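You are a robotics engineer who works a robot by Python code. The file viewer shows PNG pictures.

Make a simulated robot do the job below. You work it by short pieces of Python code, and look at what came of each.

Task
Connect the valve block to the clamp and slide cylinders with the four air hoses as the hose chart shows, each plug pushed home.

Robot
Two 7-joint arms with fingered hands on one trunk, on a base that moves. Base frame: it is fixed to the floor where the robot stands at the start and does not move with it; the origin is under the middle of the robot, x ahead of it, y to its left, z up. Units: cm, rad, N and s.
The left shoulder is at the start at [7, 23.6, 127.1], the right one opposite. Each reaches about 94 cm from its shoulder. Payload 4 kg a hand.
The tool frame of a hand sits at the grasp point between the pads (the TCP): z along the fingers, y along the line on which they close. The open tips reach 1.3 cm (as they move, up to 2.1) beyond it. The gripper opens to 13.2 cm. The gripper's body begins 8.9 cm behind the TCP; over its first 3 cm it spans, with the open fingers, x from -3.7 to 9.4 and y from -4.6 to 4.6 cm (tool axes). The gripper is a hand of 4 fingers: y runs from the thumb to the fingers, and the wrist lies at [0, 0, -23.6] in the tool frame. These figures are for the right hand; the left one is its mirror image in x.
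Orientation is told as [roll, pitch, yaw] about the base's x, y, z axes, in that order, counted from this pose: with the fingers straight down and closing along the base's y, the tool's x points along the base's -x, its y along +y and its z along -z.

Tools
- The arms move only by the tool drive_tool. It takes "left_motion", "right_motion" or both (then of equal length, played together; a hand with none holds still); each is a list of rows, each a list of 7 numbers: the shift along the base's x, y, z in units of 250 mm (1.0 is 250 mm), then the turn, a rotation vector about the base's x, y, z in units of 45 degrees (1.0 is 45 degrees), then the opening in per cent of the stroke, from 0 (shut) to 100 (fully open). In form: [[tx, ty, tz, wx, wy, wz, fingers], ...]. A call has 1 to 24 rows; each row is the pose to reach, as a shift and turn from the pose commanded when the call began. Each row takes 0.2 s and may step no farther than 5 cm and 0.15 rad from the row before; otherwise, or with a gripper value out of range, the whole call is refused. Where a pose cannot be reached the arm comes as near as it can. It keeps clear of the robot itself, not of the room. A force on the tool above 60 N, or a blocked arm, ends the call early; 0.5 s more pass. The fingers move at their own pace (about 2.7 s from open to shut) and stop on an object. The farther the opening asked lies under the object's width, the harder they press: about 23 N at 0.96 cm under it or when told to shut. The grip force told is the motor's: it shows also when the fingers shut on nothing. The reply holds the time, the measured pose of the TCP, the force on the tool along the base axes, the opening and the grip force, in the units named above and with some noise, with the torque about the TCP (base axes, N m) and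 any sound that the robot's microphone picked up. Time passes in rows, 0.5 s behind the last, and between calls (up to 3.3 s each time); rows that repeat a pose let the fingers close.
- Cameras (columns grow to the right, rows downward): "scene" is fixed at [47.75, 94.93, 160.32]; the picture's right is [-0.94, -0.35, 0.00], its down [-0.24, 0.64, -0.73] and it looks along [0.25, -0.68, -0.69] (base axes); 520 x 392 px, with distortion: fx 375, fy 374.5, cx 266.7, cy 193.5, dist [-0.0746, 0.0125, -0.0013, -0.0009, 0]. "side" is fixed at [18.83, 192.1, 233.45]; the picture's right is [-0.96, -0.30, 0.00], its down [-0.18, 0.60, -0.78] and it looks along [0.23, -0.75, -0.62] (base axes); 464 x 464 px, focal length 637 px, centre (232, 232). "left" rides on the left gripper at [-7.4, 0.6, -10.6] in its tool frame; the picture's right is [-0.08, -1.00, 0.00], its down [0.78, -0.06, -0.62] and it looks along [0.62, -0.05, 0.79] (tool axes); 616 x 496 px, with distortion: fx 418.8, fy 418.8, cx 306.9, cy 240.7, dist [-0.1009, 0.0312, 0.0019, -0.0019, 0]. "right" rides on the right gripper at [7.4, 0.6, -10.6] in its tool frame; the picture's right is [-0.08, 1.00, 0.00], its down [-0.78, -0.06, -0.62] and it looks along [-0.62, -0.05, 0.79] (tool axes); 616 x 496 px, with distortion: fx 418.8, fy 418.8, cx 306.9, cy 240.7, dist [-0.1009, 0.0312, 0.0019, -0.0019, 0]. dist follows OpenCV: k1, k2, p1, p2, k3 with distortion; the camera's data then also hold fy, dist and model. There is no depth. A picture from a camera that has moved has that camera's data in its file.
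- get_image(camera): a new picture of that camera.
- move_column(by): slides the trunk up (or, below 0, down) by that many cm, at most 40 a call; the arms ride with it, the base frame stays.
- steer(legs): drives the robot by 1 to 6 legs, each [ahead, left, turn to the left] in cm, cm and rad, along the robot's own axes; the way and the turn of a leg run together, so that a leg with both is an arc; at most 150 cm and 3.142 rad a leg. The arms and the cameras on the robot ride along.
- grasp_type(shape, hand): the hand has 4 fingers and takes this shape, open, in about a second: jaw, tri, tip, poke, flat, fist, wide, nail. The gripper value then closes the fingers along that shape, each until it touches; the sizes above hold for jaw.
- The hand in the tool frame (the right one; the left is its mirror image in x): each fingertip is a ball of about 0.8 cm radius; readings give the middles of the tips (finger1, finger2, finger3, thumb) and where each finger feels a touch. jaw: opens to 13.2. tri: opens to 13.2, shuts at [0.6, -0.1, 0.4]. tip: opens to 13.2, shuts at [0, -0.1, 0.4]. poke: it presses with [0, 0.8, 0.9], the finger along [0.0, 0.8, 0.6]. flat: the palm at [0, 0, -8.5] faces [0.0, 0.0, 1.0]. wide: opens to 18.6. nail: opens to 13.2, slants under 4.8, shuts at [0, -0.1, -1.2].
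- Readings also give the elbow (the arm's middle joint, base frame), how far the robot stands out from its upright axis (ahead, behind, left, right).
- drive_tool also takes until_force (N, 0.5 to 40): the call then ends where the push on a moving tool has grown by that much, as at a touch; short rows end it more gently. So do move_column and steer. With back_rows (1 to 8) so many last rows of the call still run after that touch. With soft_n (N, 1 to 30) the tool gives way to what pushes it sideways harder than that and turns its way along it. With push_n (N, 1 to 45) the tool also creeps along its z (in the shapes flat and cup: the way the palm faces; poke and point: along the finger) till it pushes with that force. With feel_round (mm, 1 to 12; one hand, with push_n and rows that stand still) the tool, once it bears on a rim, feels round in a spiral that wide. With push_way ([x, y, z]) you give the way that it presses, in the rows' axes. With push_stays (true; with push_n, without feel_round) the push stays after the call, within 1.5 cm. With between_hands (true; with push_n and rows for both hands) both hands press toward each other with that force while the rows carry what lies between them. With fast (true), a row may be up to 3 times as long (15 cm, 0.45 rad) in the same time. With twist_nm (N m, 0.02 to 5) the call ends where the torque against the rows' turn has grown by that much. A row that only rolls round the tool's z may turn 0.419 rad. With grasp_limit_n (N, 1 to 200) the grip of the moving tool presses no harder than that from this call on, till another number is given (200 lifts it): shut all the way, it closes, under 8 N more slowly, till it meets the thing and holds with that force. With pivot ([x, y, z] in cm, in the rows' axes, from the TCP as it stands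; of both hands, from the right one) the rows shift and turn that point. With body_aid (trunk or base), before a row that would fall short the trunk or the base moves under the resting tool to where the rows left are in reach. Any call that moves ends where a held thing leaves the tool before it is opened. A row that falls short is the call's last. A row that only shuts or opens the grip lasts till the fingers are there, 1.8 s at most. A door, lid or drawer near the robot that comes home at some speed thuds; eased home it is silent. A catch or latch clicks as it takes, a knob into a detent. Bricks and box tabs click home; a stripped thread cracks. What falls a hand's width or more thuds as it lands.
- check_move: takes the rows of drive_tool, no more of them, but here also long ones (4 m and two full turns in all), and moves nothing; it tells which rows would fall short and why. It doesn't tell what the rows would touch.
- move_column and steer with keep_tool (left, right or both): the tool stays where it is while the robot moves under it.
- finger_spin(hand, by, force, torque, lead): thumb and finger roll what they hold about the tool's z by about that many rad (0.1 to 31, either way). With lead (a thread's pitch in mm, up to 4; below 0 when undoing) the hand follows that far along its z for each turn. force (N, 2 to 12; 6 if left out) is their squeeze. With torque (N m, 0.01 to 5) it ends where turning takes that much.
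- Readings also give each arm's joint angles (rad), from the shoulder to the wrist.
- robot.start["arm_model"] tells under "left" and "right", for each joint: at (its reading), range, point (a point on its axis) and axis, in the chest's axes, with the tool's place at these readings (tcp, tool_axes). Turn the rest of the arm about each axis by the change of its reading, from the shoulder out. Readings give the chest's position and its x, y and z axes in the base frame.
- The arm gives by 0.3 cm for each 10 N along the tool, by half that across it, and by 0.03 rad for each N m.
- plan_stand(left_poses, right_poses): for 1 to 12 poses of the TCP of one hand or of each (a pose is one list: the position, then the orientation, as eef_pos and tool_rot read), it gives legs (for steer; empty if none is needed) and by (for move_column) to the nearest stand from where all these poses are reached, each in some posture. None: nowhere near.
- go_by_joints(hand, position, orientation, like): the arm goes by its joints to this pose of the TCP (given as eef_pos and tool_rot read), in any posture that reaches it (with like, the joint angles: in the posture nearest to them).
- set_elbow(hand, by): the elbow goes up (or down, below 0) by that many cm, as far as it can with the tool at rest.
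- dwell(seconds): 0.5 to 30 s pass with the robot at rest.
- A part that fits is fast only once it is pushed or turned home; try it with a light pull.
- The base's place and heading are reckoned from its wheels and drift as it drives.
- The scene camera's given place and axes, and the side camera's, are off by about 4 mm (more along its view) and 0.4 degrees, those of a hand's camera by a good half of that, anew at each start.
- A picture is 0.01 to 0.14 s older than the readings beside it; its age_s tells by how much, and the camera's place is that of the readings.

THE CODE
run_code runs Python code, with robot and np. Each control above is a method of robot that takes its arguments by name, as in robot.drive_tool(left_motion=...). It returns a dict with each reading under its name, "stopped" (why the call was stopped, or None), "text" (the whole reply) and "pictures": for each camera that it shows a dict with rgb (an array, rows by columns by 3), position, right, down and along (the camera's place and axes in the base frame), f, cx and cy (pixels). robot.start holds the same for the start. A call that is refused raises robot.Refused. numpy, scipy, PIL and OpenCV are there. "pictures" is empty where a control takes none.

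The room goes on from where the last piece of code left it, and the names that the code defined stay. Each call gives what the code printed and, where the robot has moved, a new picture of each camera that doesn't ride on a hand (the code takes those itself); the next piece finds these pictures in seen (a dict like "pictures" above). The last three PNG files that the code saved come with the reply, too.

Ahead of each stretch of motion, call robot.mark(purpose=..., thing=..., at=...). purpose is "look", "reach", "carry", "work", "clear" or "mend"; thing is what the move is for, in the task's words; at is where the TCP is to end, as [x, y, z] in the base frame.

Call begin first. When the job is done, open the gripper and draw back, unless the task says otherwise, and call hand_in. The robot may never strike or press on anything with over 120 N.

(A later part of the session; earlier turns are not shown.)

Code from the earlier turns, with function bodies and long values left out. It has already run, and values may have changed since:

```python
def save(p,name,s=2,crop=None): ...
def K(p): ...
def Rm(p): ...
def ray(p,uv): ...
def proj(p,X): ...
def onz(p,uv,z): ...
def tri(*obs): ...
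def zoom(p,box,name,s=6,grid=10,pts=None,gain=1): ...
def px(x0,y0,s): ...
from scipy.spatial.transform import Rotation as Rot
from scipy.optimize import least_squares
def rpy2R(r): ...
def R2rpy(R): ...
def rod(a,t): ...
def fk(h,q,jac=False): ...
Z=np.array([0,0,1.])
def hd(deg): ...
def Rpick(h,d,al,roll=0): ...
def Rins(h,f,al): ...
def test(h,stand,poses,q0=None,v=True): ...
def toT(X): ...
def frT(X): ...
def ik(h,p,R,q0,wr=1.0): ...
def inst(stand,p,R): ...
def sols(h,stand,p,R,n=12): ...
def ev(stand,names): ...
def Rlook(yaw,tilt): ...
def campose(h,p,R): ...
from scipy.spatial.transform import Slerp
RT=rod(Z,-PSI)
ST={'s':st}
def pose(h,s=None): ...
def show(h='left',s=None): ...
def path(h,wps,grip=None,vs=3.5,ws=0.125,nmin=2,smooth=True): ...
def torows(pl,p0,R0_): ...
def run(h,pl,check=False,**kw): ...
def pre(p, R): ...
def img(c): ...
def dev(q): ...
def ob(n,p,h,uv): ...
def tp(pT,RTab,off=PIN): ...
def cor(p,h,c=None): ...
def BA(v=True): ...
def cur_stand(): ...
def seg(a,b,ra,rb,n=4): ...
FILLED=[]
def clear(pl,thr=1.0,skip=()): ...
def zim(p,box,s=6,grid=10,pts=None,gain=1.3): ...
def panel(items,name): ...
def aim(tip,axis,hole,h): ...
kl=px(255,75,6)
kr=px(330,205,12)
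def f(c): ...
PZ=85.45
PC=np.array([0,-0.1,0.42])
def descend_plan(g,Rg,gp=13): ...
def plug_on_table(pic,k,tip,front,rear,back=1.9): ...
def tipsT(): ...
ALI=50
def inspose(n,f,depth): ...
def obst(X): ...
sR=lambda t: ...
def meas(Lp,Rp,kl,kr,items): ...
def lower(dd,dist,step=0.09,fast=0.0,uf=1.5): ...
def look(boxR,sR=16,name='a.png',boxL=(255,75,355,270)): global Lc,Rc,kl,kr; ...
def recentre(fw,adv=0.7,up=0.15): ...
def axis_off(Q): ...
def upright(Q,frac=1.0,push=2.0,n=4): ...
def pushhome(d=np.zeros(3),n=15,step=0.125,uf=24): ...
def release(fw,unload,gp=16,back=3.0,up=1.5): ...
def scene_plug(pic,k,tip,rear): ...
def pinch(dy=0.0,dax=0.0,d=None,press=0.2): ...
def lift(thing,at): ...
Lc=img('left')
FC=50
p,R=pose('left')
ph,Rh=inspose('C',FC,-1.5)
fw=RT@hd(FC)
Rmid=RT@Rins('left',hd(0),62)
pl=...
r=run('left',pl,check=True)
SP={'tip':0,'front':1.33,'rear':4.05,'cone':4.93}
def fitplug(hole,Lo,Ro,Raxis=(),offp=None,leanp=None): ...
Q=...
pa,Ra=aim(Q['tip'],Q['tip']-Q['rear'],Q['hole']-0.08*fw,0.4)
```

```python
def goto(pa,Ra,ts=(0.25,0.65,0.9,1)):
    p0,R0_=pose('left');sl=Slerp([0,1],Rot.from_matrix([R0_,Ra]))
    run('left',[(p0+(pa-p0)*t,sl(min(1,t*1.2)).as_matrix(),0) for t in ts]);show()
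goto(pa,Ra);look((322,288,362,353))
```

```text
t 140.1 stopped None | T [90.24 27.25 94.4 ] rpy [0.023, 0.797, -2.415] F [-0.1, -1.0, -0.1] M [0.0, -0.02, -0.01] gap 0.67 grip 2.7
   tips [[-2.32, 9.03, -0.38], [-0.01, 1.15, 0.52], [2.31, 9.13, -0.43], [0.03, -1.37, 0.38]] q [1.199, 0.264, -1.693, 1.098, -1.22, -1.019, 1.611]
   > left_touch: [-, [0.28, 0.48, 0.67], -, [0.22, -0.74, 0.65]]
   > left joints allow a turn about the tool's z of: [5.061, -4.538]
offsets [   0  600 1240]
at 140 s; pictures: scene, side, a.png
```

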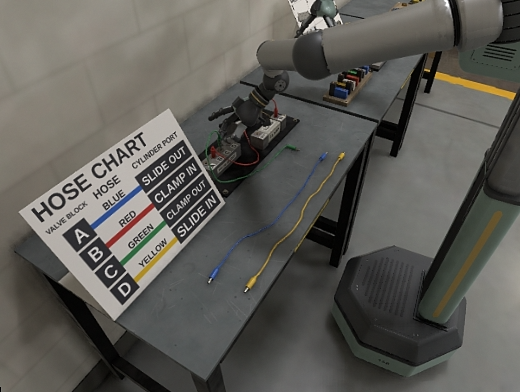

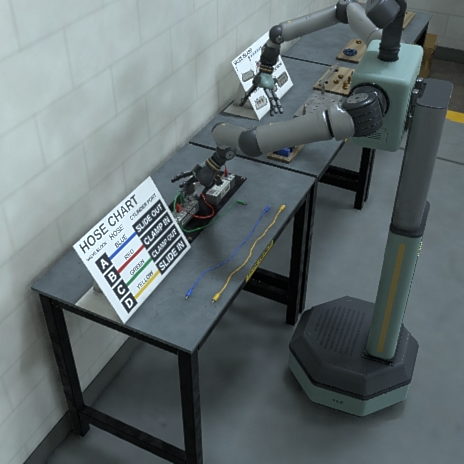

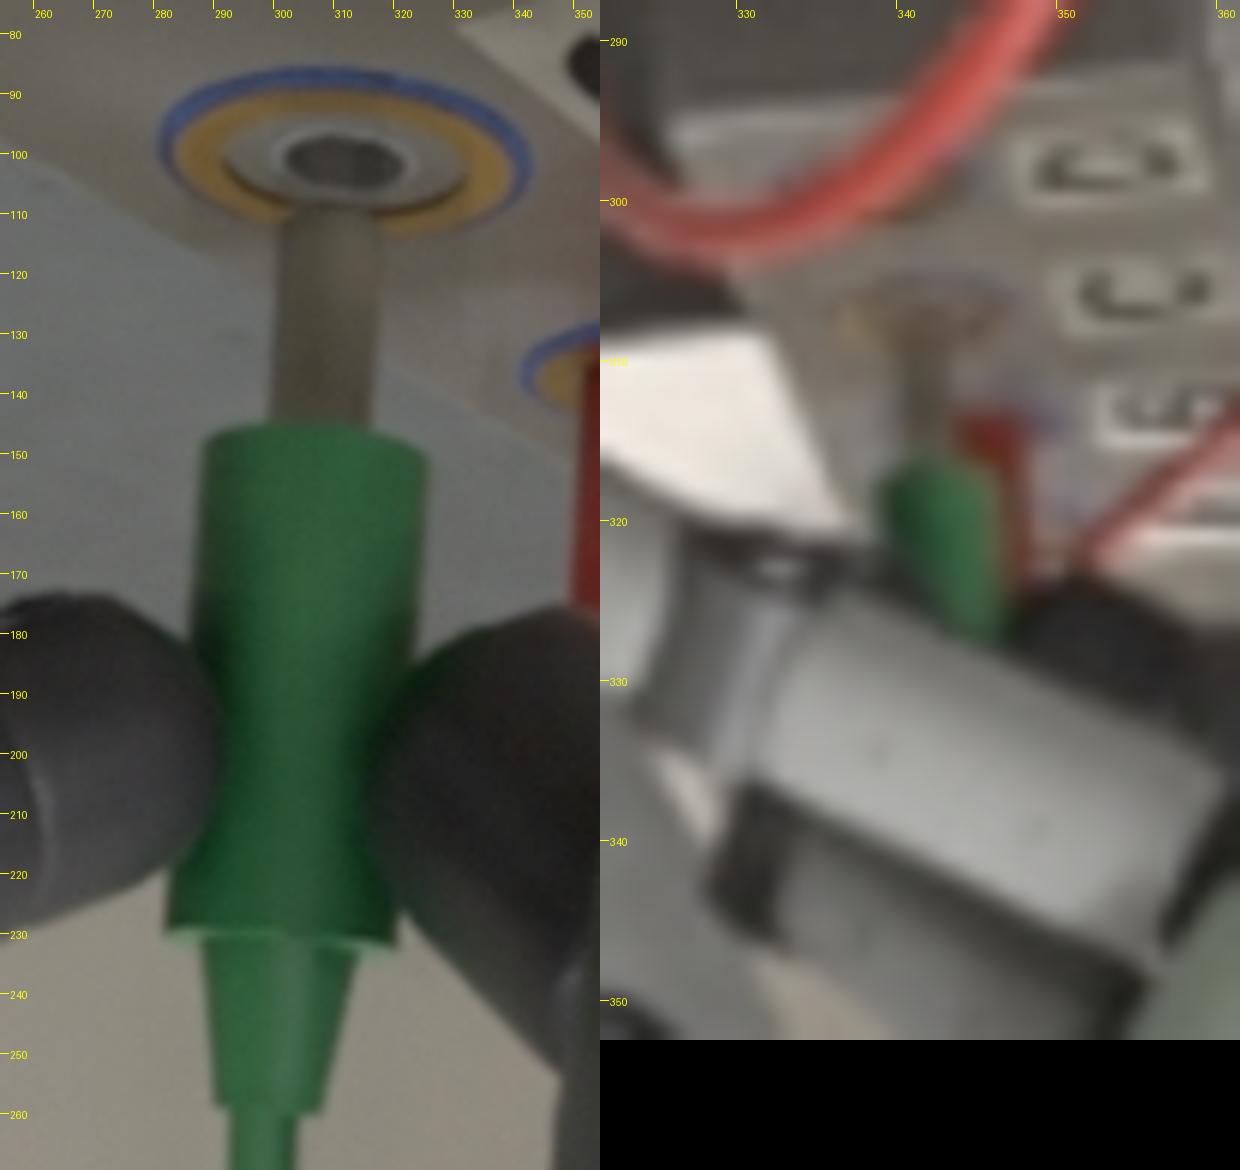

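```python
robot.mark(purpose='work',thing='green hose plug into valve port C',at=(pose('left')[0]-[0,0,1.8]).tolist())
lf=np.cross(Z,fw);lower(0.04*lf,1.4,uf=2.0);look((322,288,362,353))
```

```text
t 142.9 stopped stopped in row 11 (left hand): the force on the tool changed by as much as was asked; the commanded pose now lies on the row's line, as far along as the tool got | T [90.1  27.11 93.65] rpy [0.022, 0.798, -2.416] F [-0.2, 0.1, 1.4] M [-0.03, -0.02, 0.01] gap 0.67 grip 3.2
   tips [[-2.32, 9.03, -0.38], [-0.01, 1.15, 0.52], [2.31, 9.13, -0.43], [0.03, -1.37, 0.38]] q [1.19, 0.257, -1.702, 1.079, -1.192, -1.018, 1.592]
   > left_touch: [-, [0.23, 0.48, 0.68], -, [0.22, -0.72, 0.57]]
   > left joints allow a turn about the tool's z of: [5.061, -4.538]
   > stopped in row 11 (left hand): the force on the tool changed by as much as was asked; the commanded pose now lies on the row's line, as far along as the tool got
went [-0.14 -0.13 -0.75]
offsets [   0  600 1240]
at 143 s; pictures: scene, side, a.png
```

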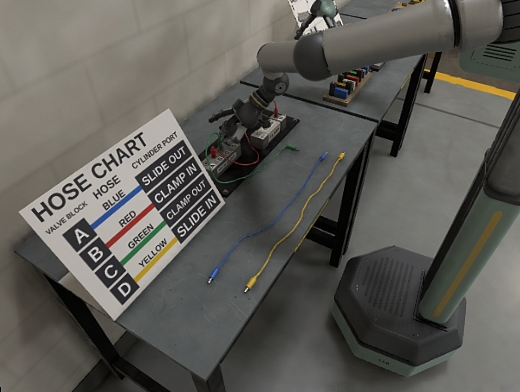

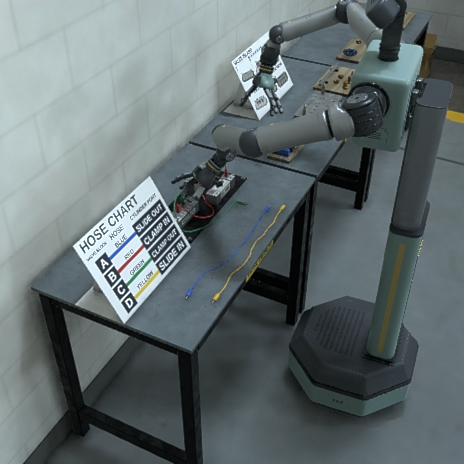

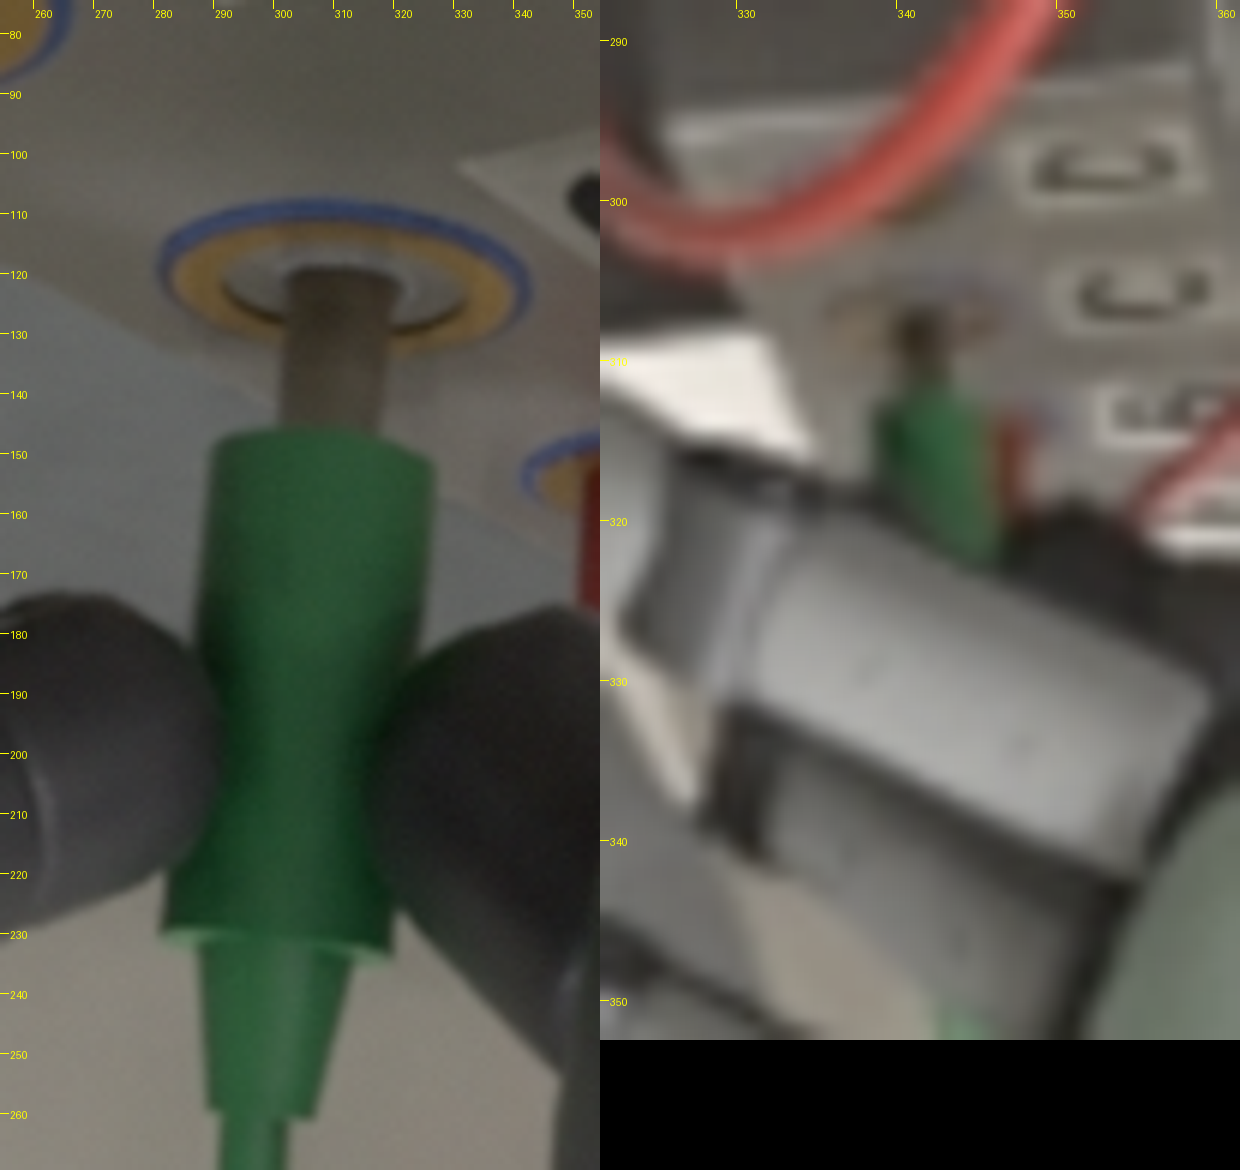

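```python
def seat():
    p,R=pose('left');run('left',[(p-[0,0,0.09*i],R,0) for i in range(1,5)],until_force=2.3);show()
seat();recentre(fw,0.75,0.25);look((322,288,362,353))
```

```text
t 144.4 stopped stopped in row 4 (left hand): the force on the tool changed by as much as was asked; the commanded pose now lies on the row's line, as far along as the tool got | T [89.98 27.27 93.41] rpy [0.022, 0.798, -2.416] F [-0.4, 0.2, 0.9] M [0.0, 0.0, 0.03] gap 0.64 grip 4.8
   tips [[-2.29, 8.57, -0.1], [0.02, 1.07, 0.48], [2.33, 8.58, -0.08], [0.02, -1.29, 0.3]] q [1.189, 0.258, -1.703, 1.079, -1.185, -1.018, 1.587]
   > left_touch: [-, [0.2, 0.5, 0.75], -, [0.17, -0.61, 0.61]]
   > left joints allow a turn about the tool's z of: [5.061, -4.538]
   > stopped in row 4 (left hand): the force on the tool changed by as much as was asked; the commanded pose now lies on the row's line, as far along as the tool got
t 146.4 stopped None | T [90.44 27.83 93.63] rpy [0.022, 0.798, -2.416] F [0.3, -0.2, -0.8] M [-0.01, -0.03, -0.01] gap 1.49 grip 0.1
   tips [[-2.25, 10.18, -1.18], [0.06, 1.56, 0.47], [2.29, 10.2, -1.23], [-0.01, -1.7, 0.42]] q [1.196, 0.264, -1.709, 1.072, -1.166, -1.005, 1.566]
   > left joints allow a turn about the tool's z of: [5.061, -4.538]
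offsets [   0  600 1240]
at 146 s; pictures: scene, side, a.png
```

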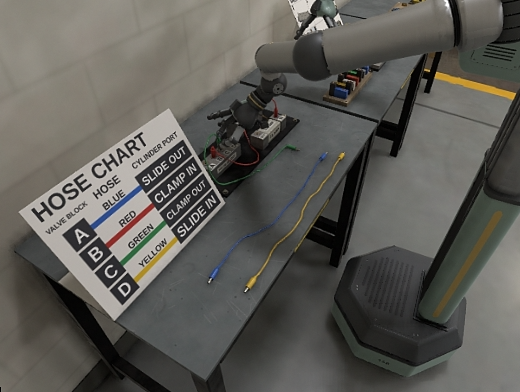

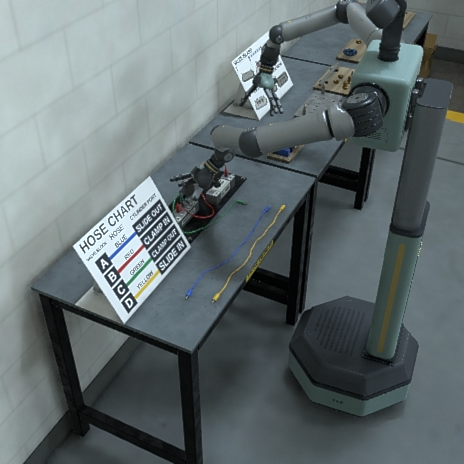

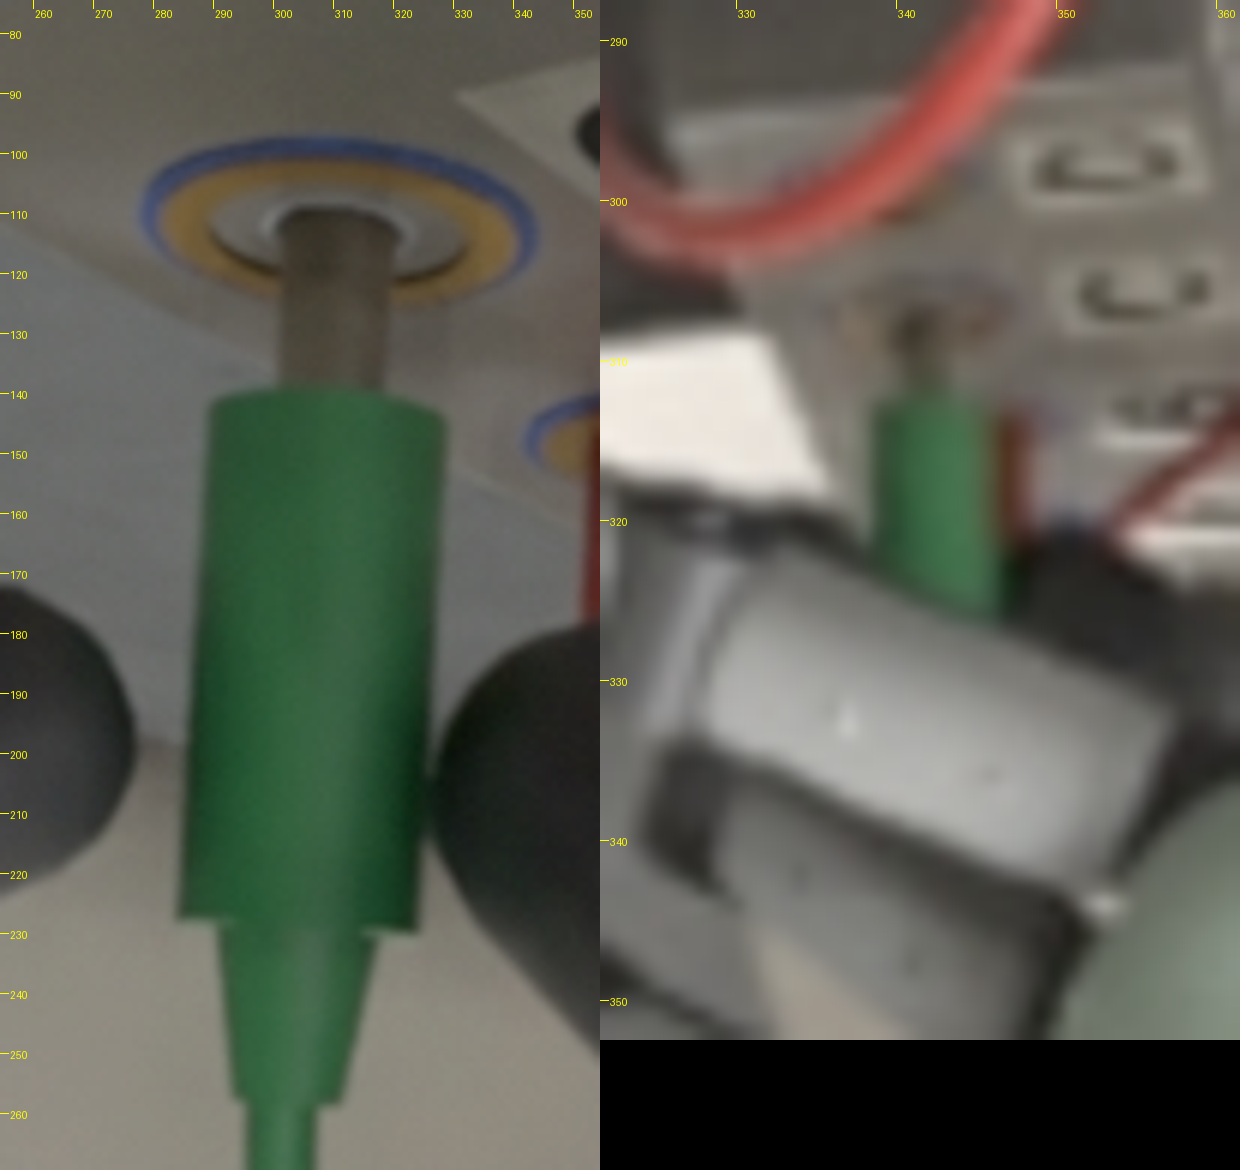

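```python
def standing(hole,rearL,Raxis,lean0=None,sl=3):
    cl,cr=cor(Lc,'left'),cor(Rc,'right');Q={}
    X,e=tri((cl,kl(*hole[0])),(cr,kr(*hole[1])));Q['hole']=X;cl=dict(cl);cr=dict(cr)
    for c,uv in ((cl,kl(*hole[0])),(cr,kr(*hole[1]))):
        r_=np.array(uv)-proj(c,X);c['cx']+=r_[0];c['cy']+=r_[1]
    def f(x):
        a=np.r_[x[:2],1];a/=np.linalg.norm(a);r=list((proj(cl,X+x[2]*a)-kl(*rearL))/0.6)
        for uv in Raxis:
            A_,B_=proj(cr,X),proj(cr,X+4*a);n_=np.array([A_[1]-B_[1],B_[0]-A_[0]]);r.append((np.array(kr(*uv))-A_)@n_/np.linalg.norm(n_)/0.35)
        if lean0 is not None: r.append((np.degrees(a@fw)-lean0)/sl)
        return r
    s=least_squares(f,[0,0,3.7]);a=np.r_[s.x[:2],1];a/=np.linalg.norm(a);Q['rear']=X+s.x[2]*a
    print('hole',toT(X),e,'len',s.x[2].round(2),'fwd lean',np.degrees(a@fw).round(1),'res',np.round(s.fun,1));return Q
Q=standing([(338,222),(920,322)],(298,925),[(933,440),(943,570)],7);off,back=axis_off(Q)
```

```text
hole [90.67 28.11 90.39] [array([ 0.2, -1.7]), array([-0.1,  0.3])] len 3.73 fwd lean 1.5 res [ 0.3  0.  -0.9 -1.  -1.8]
lean [0.32 1.64] to axis [-0.03  0.13 -0.  ] fwd 0.08 pinch height 2.89
at 146 s; pictures: none, as the robot has not moved
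```

```python
def firm(d):
    p,R=pose('left');run('left',[(p+d,R,11),(p+d,R,11),(p+d,R,0),(p+d,R,0),(p+d,R,0)],grasp_limit_n=20);show()
firm(0.2*fw+0.1*lf);look((322,288,362,353))
```

```text
t 148.5 stopped None | T [90.51 28.02 93.46] rpy [0.022, 0.798, -2.416] F [0.8, 0.5, -0.2] M [0.01, -0.01, 0.01] gap 0.83 grip 19.9
   tips [[-2.31, 8.29, 0.15], [-0.03, 1.13, 0.46], [2.27, 8.59, 0.17], [0.0, -1.34, 0.31]] q [1.197, 0.267, -1.71, 1.07, -1.161, -1.004, 1.56]
   > left_mean force: [-0.02, -0.09, -0.15]
   > left_touch: [-, [-0.04, 0.59, 0.45], -, [0.02, -0.58, 0.33]]
   > right_mean force: [-0.05, 0.33, 0.08]
   > left joints allow a turn about the tool's z of: [5.061, -4.538]
offsets [   0  600 1240]
at 148 s; pictures: scene, side, a.png
```

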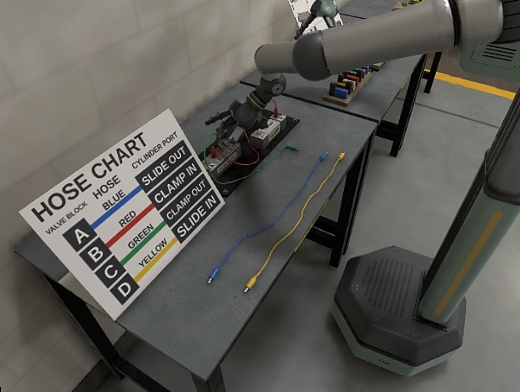

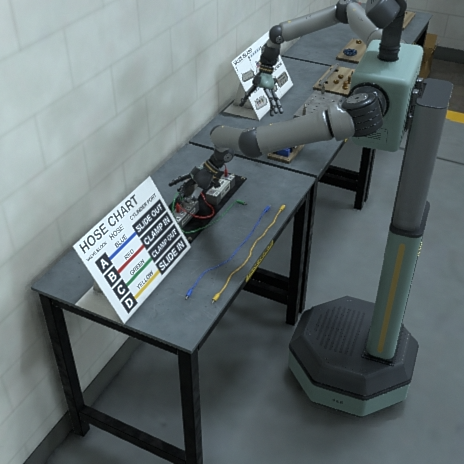

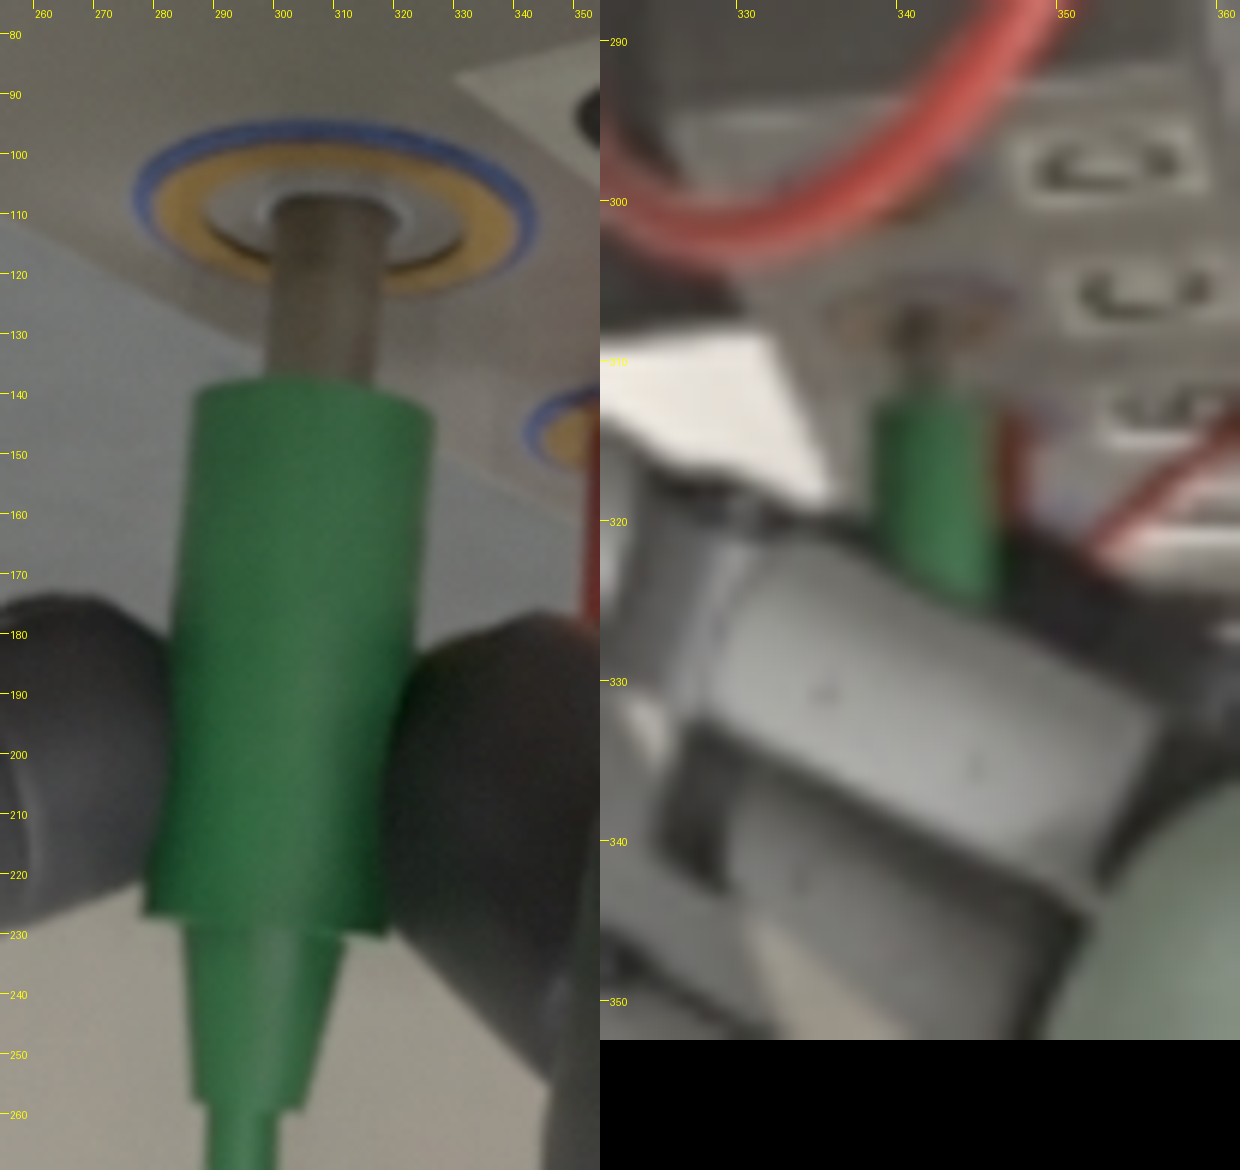

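```python
pushhome(-0.3*fw+0.05*lf,n=16,step=0.145,uf=25);look((322,288,362,353))
```

```text
t 152.0 stopped None | T [90.58 27.96 92.4 ] rpy [0.031, 0.811, -2.406] F [-1.6, 2.0, 20.4] M [0.06, -0.05, -0.02] gap 0.88 grip 19.9
   tips [[-2.29, 7.9, 0.39], [-0.03, 1.13, 0.46], [2.31, 7.83, 0.42], [0.0, -1.34, 0.31]] q [1.176, 0.25, -1.731, 1.03, -1.096, -1.005, 1.527]
   > left_touch: [-, [-0.12, 0.59, 0.37], -, [0.03, -0.57, 0.4]]
   > left joints allow a turn about the tool's z of: [5.061, -4.363]
   > heard: snap
went [ 0.07 -0.06 -1.06]
offsets [   0  600 1240]
at 152 s; pictures: scene, side, a.png
```

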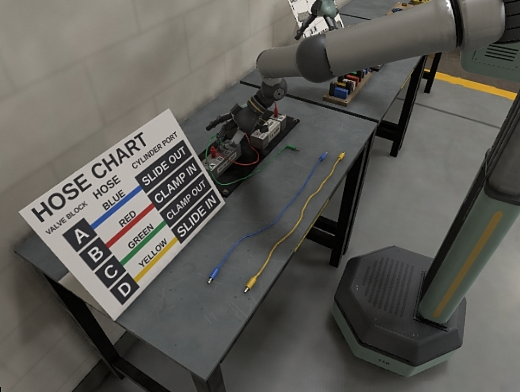

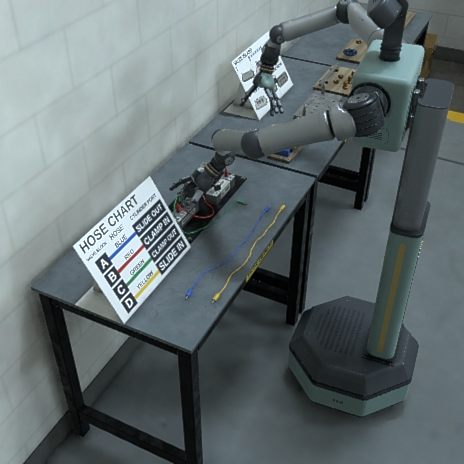

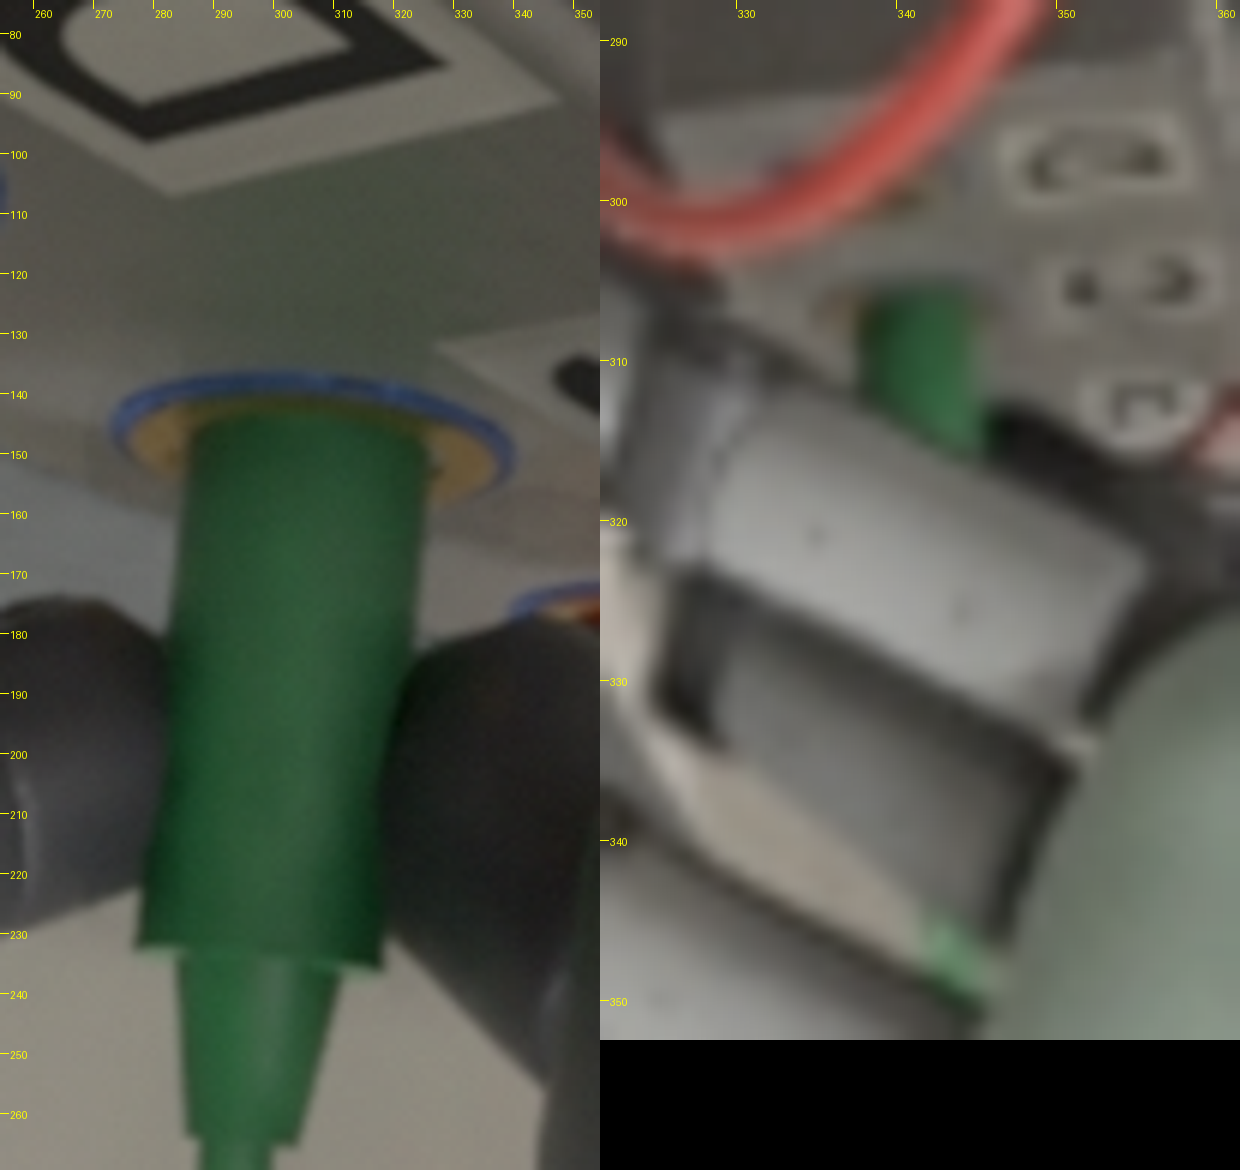

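```python
FILLED.append('C');release(fw,1.15,back=2.5,up=2.5)
SCn=img('scene');Rc=img('right');Lc=img('left')
zim(SCn,(185,85,355,215),7).save('a.png');zim(Rc,(280,130,560,380),4,20).save('b.png');zim(Lc,(0,0,616,496),2,50).save('c.png')
```

```text
t 155.2 stopped None | T [88.52 25.91 95.03] rpy [0.023, 0.797, -2.416] F [0.1, 0.2, -0.4] M [-0.02, 0.01, 0.02] gap 2.05 grip 0.0
   tips [[-2.26, 10.18, -1.27], [0.04, 1.93, 0.6], [2.2, 10.1, -1.0], [0.03, -2.07, 0.39]] q [1.171, 0.264, -1.628, 1.15, -1.325, -1.082, 1.684]
   > left joints allow a turn about the tool's z of: [5.236, -4.538]
at 155 s; pictures: scene, side, a.png, b.png, c.png
```

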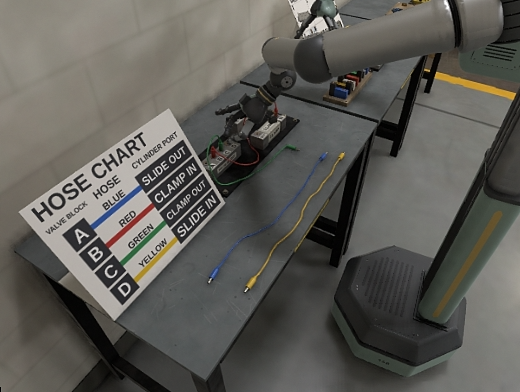

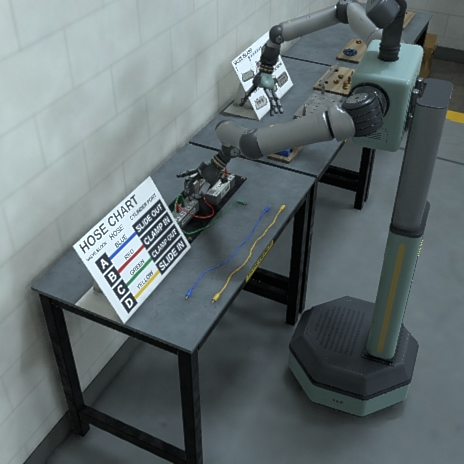

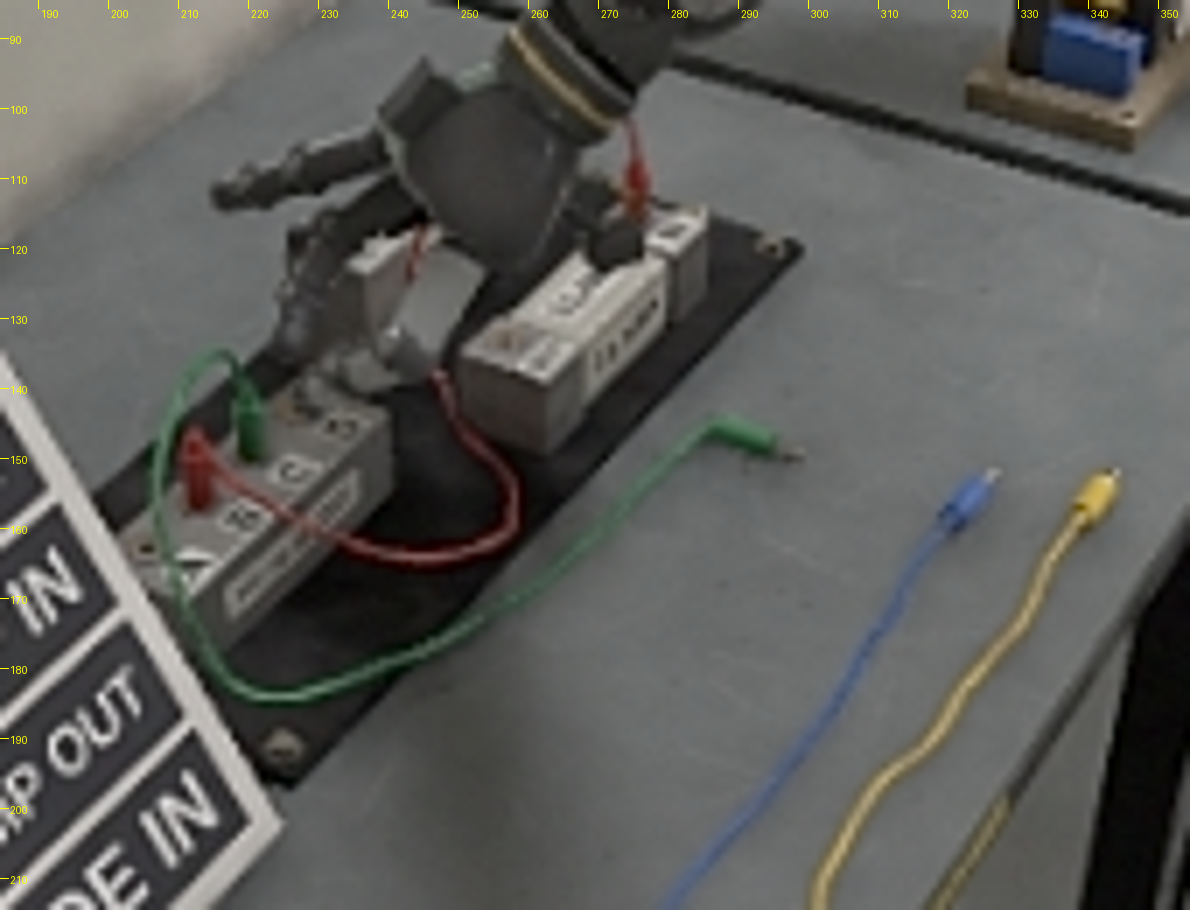

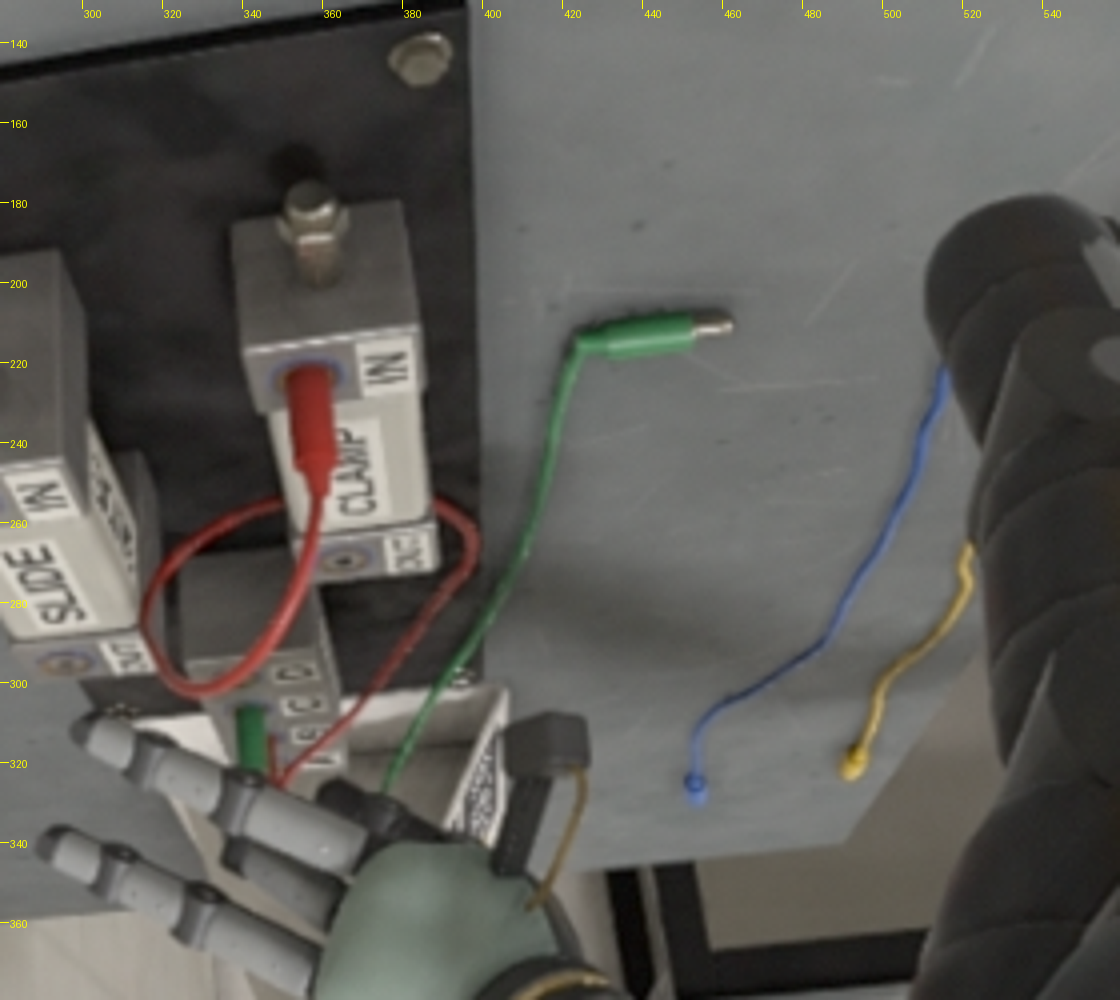

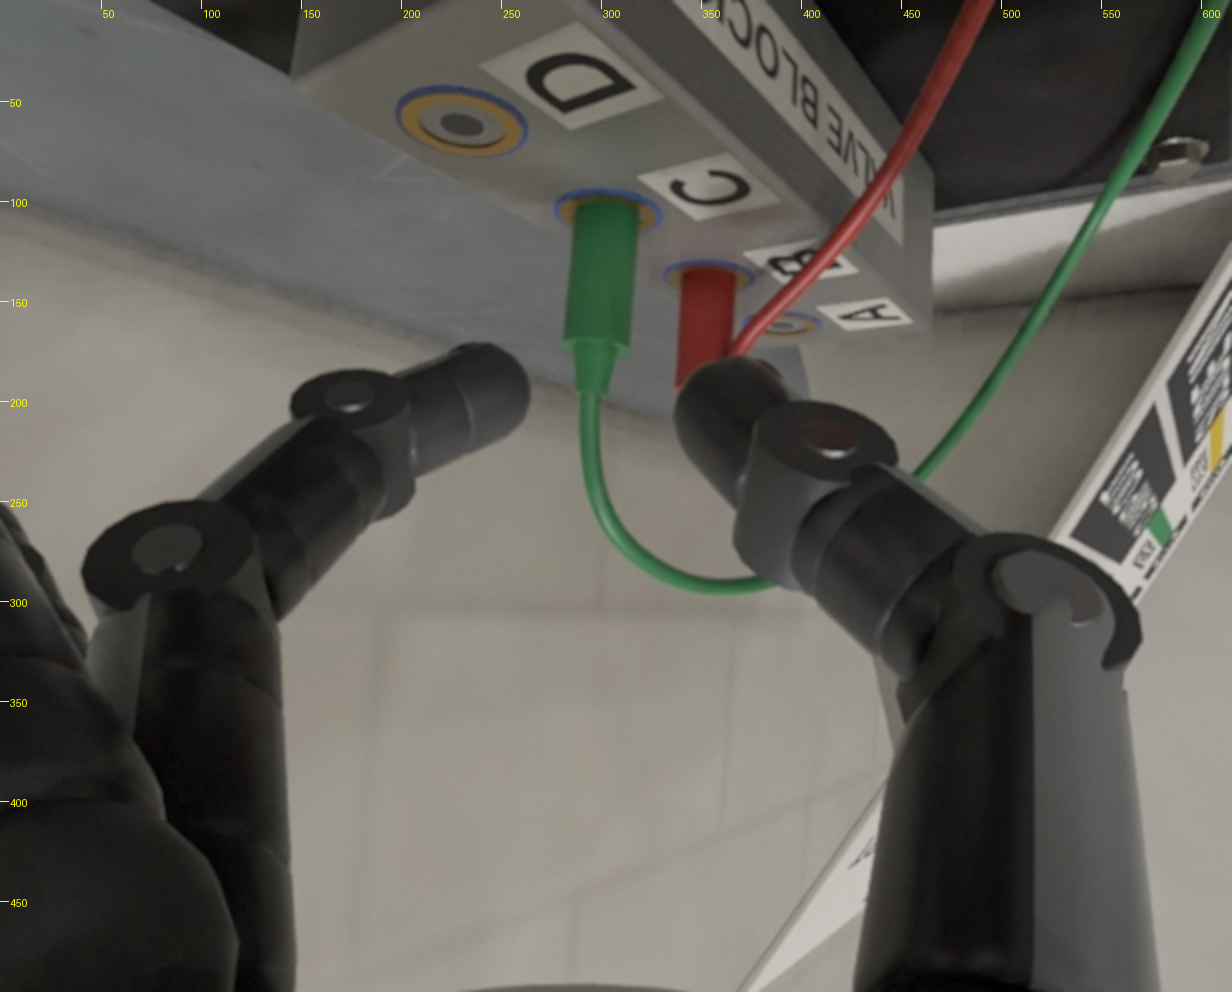

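```python
k=px(280,130,4);cr=cor(Rc,'right');t,r_=[toT(onz(cr,k(*q),PZ)) for q in ((732,326),(607,343))]
d=(t-r_)/np.linalg.norm(t-r_);g=r_+0.75*d;g[2]=86.1;print(t,r_,np.degrees(np.arctan2(d[1],d[0])),g)
scene_plug(SCn,px(185,85,7),(803,455),(725,433))
stand=cur_stand();qc=np.array(ST['s']['left_joint angles'])
for al_ in (36,40,44,48):
    Rg=Rpick('left',d,al_,1.0);x=tp(g,Rg,PC);print(al_,end=' ');clear([x],2.0,skip=[('finger','table'),('thumb','table')])
    for q,mg in sols('left',stand,toT(x[0]),Rg,10)[:2]: print('    ',q,round(mg,2))
```

```text
[72.17 10.34 85.45] [76.18 10.41 85.45] -179.04358740147933 [75.43 10.4  86.1 ]
[72.3  10.03 85.45] [76.31 10.28 85.45] -176.4 [75.59 10.24 86.1 ]
36 clearance< 2.0 {('thumb', 'clamp'): (1.99, 0), ('idleN', 'table'): (-0.21, 0), ('idleN', 'plate'): (1.08, 0), ('idleN', 'clamp'): (-0.2, 0)}
40 clearance< 2.0 {('finger', 'clamp'): (1.66, 0), ('thumb', 'clamp'): (1.44, 0), ('palm', 'clamp'): (1.48, 0), ('idleN', 'table'): (-0.37, 0), ('idleN', 'plate'): (0.88, 0), ('idleN', 'clamp'): (-0.55, 0)}
44 clearance< 2.0 {('finger', 'clamp'): (1.11, 0), ('thumb', 'clamp'): (0.88, 0), ('palm', 'clamp'): (0.87, 0), ('idleN', 'table'): (-0.52, 0), ('idleN', 'plate'): (0.71, 0), ('idleN', 'clamp'): (-0.81, 0)}
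48 clearance< 2.0 {('finger', 'clamp'): (0.55, 0), ('thumb', 'clamp'): (0.33, 0), ('palm', 'clamp'): (0.23, 0), ('idleN', 'table'): (-0.67, 0), ('idleN', 'plate'): (0.47, 0), ('idleN', 'clamp'): (-1.13, 0)}
at 155 s; pictures: none, as the robot has not moved
```

```python
HOSE={'redhose':np.array([(85.7,2,94),(86.3,3,97.5),(88,6,98.5),(90.5,11,96),(91.5,15,92),(91,18,88),(87,20,86),(81,21,86.5),(84,26,88),(88.5,29.5,91),(90.6,31.6,94)]),
      'greenhose':np.array([(90.7,28,94),(90.5,29,97.5),(89.3,32.5,98),(87.5,36,94),(85,38,88),(82,35,86)])}
_ob=obst
def obst(X):
    d=_ob(X)
    for n,H in HOSE.items():
        D=np.vstack([np.linspace(H[i],H[i+1],6) for i in range(len(H)-1)]);d[n]=np.linalg.norm(X[:,None]-D[None],axis=2).min(1)-0.2
    return d
g=np.array([75.45,10.35,86.05]);Rg=Rpick('left',d,5,0)
p,R=pose('left');ph,Rh=tp(g+[0,0,3.5],Rg,PC);sl=Slerp([0,1],Rot.from_matrix([R,Rh]))
pl=path('left',[(frT([82,23,99]),sR(0.3)),(frT([76,14,96]),sR(0.85)),(ph,Rh)],grip=16,vs=2.6,ws=0.11);print(len(pl));clear(pl,2.0)
r=run('left',pl,check=True)
if 'every row' in r['text']:
    robot.mark(purpose='reach',thing='green hose, right plug',at=tp(g,Rg,PC)[0].tolist())
    run('left',pl);show()
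    Lh=img('left');Rc=img('right');zim(Lh,(0,0,616,496),2,50).save('a.png');panel([(Lh,(245,50,365,250),5),(Rc,(400,180,500,260),7)],'b.png')
```

```text
14
clearance< 2.0 {('idleC', 'slide'): (1.31, 0)}
every row is in reach
left fingertips at the last pose, as now bent (base frame): [[72.7, -12.1, 91.3], [76.0, -4.2, 89.3], [77.2, -12.7, 90.7], [76.6, -0.4, 89.6]]
t 158.5 stopped None | T [75.7  10.28 89.99] rpy [0.0, -0.089, 2.989] F [0.4, -0.3, 0.2] M [0.02, 0.0, 0.02] gap 2.06 grip 0.0
   tips [[-2.26, 10.18, -1.27], [0.04, 1.93, 0.6], [2.2, 10.1, -1.0], [0.03, -2.07, 0.39]] q [1.356, 0.183, -1.927, 1.216, -1.176, 0.002, 0.976]
   > left joints allow a turn about the tool's z of: [4.363, -2.094]
offsets [   0  600 1300]
at 158 s; pictures: scene, side, a.png, b.png
```

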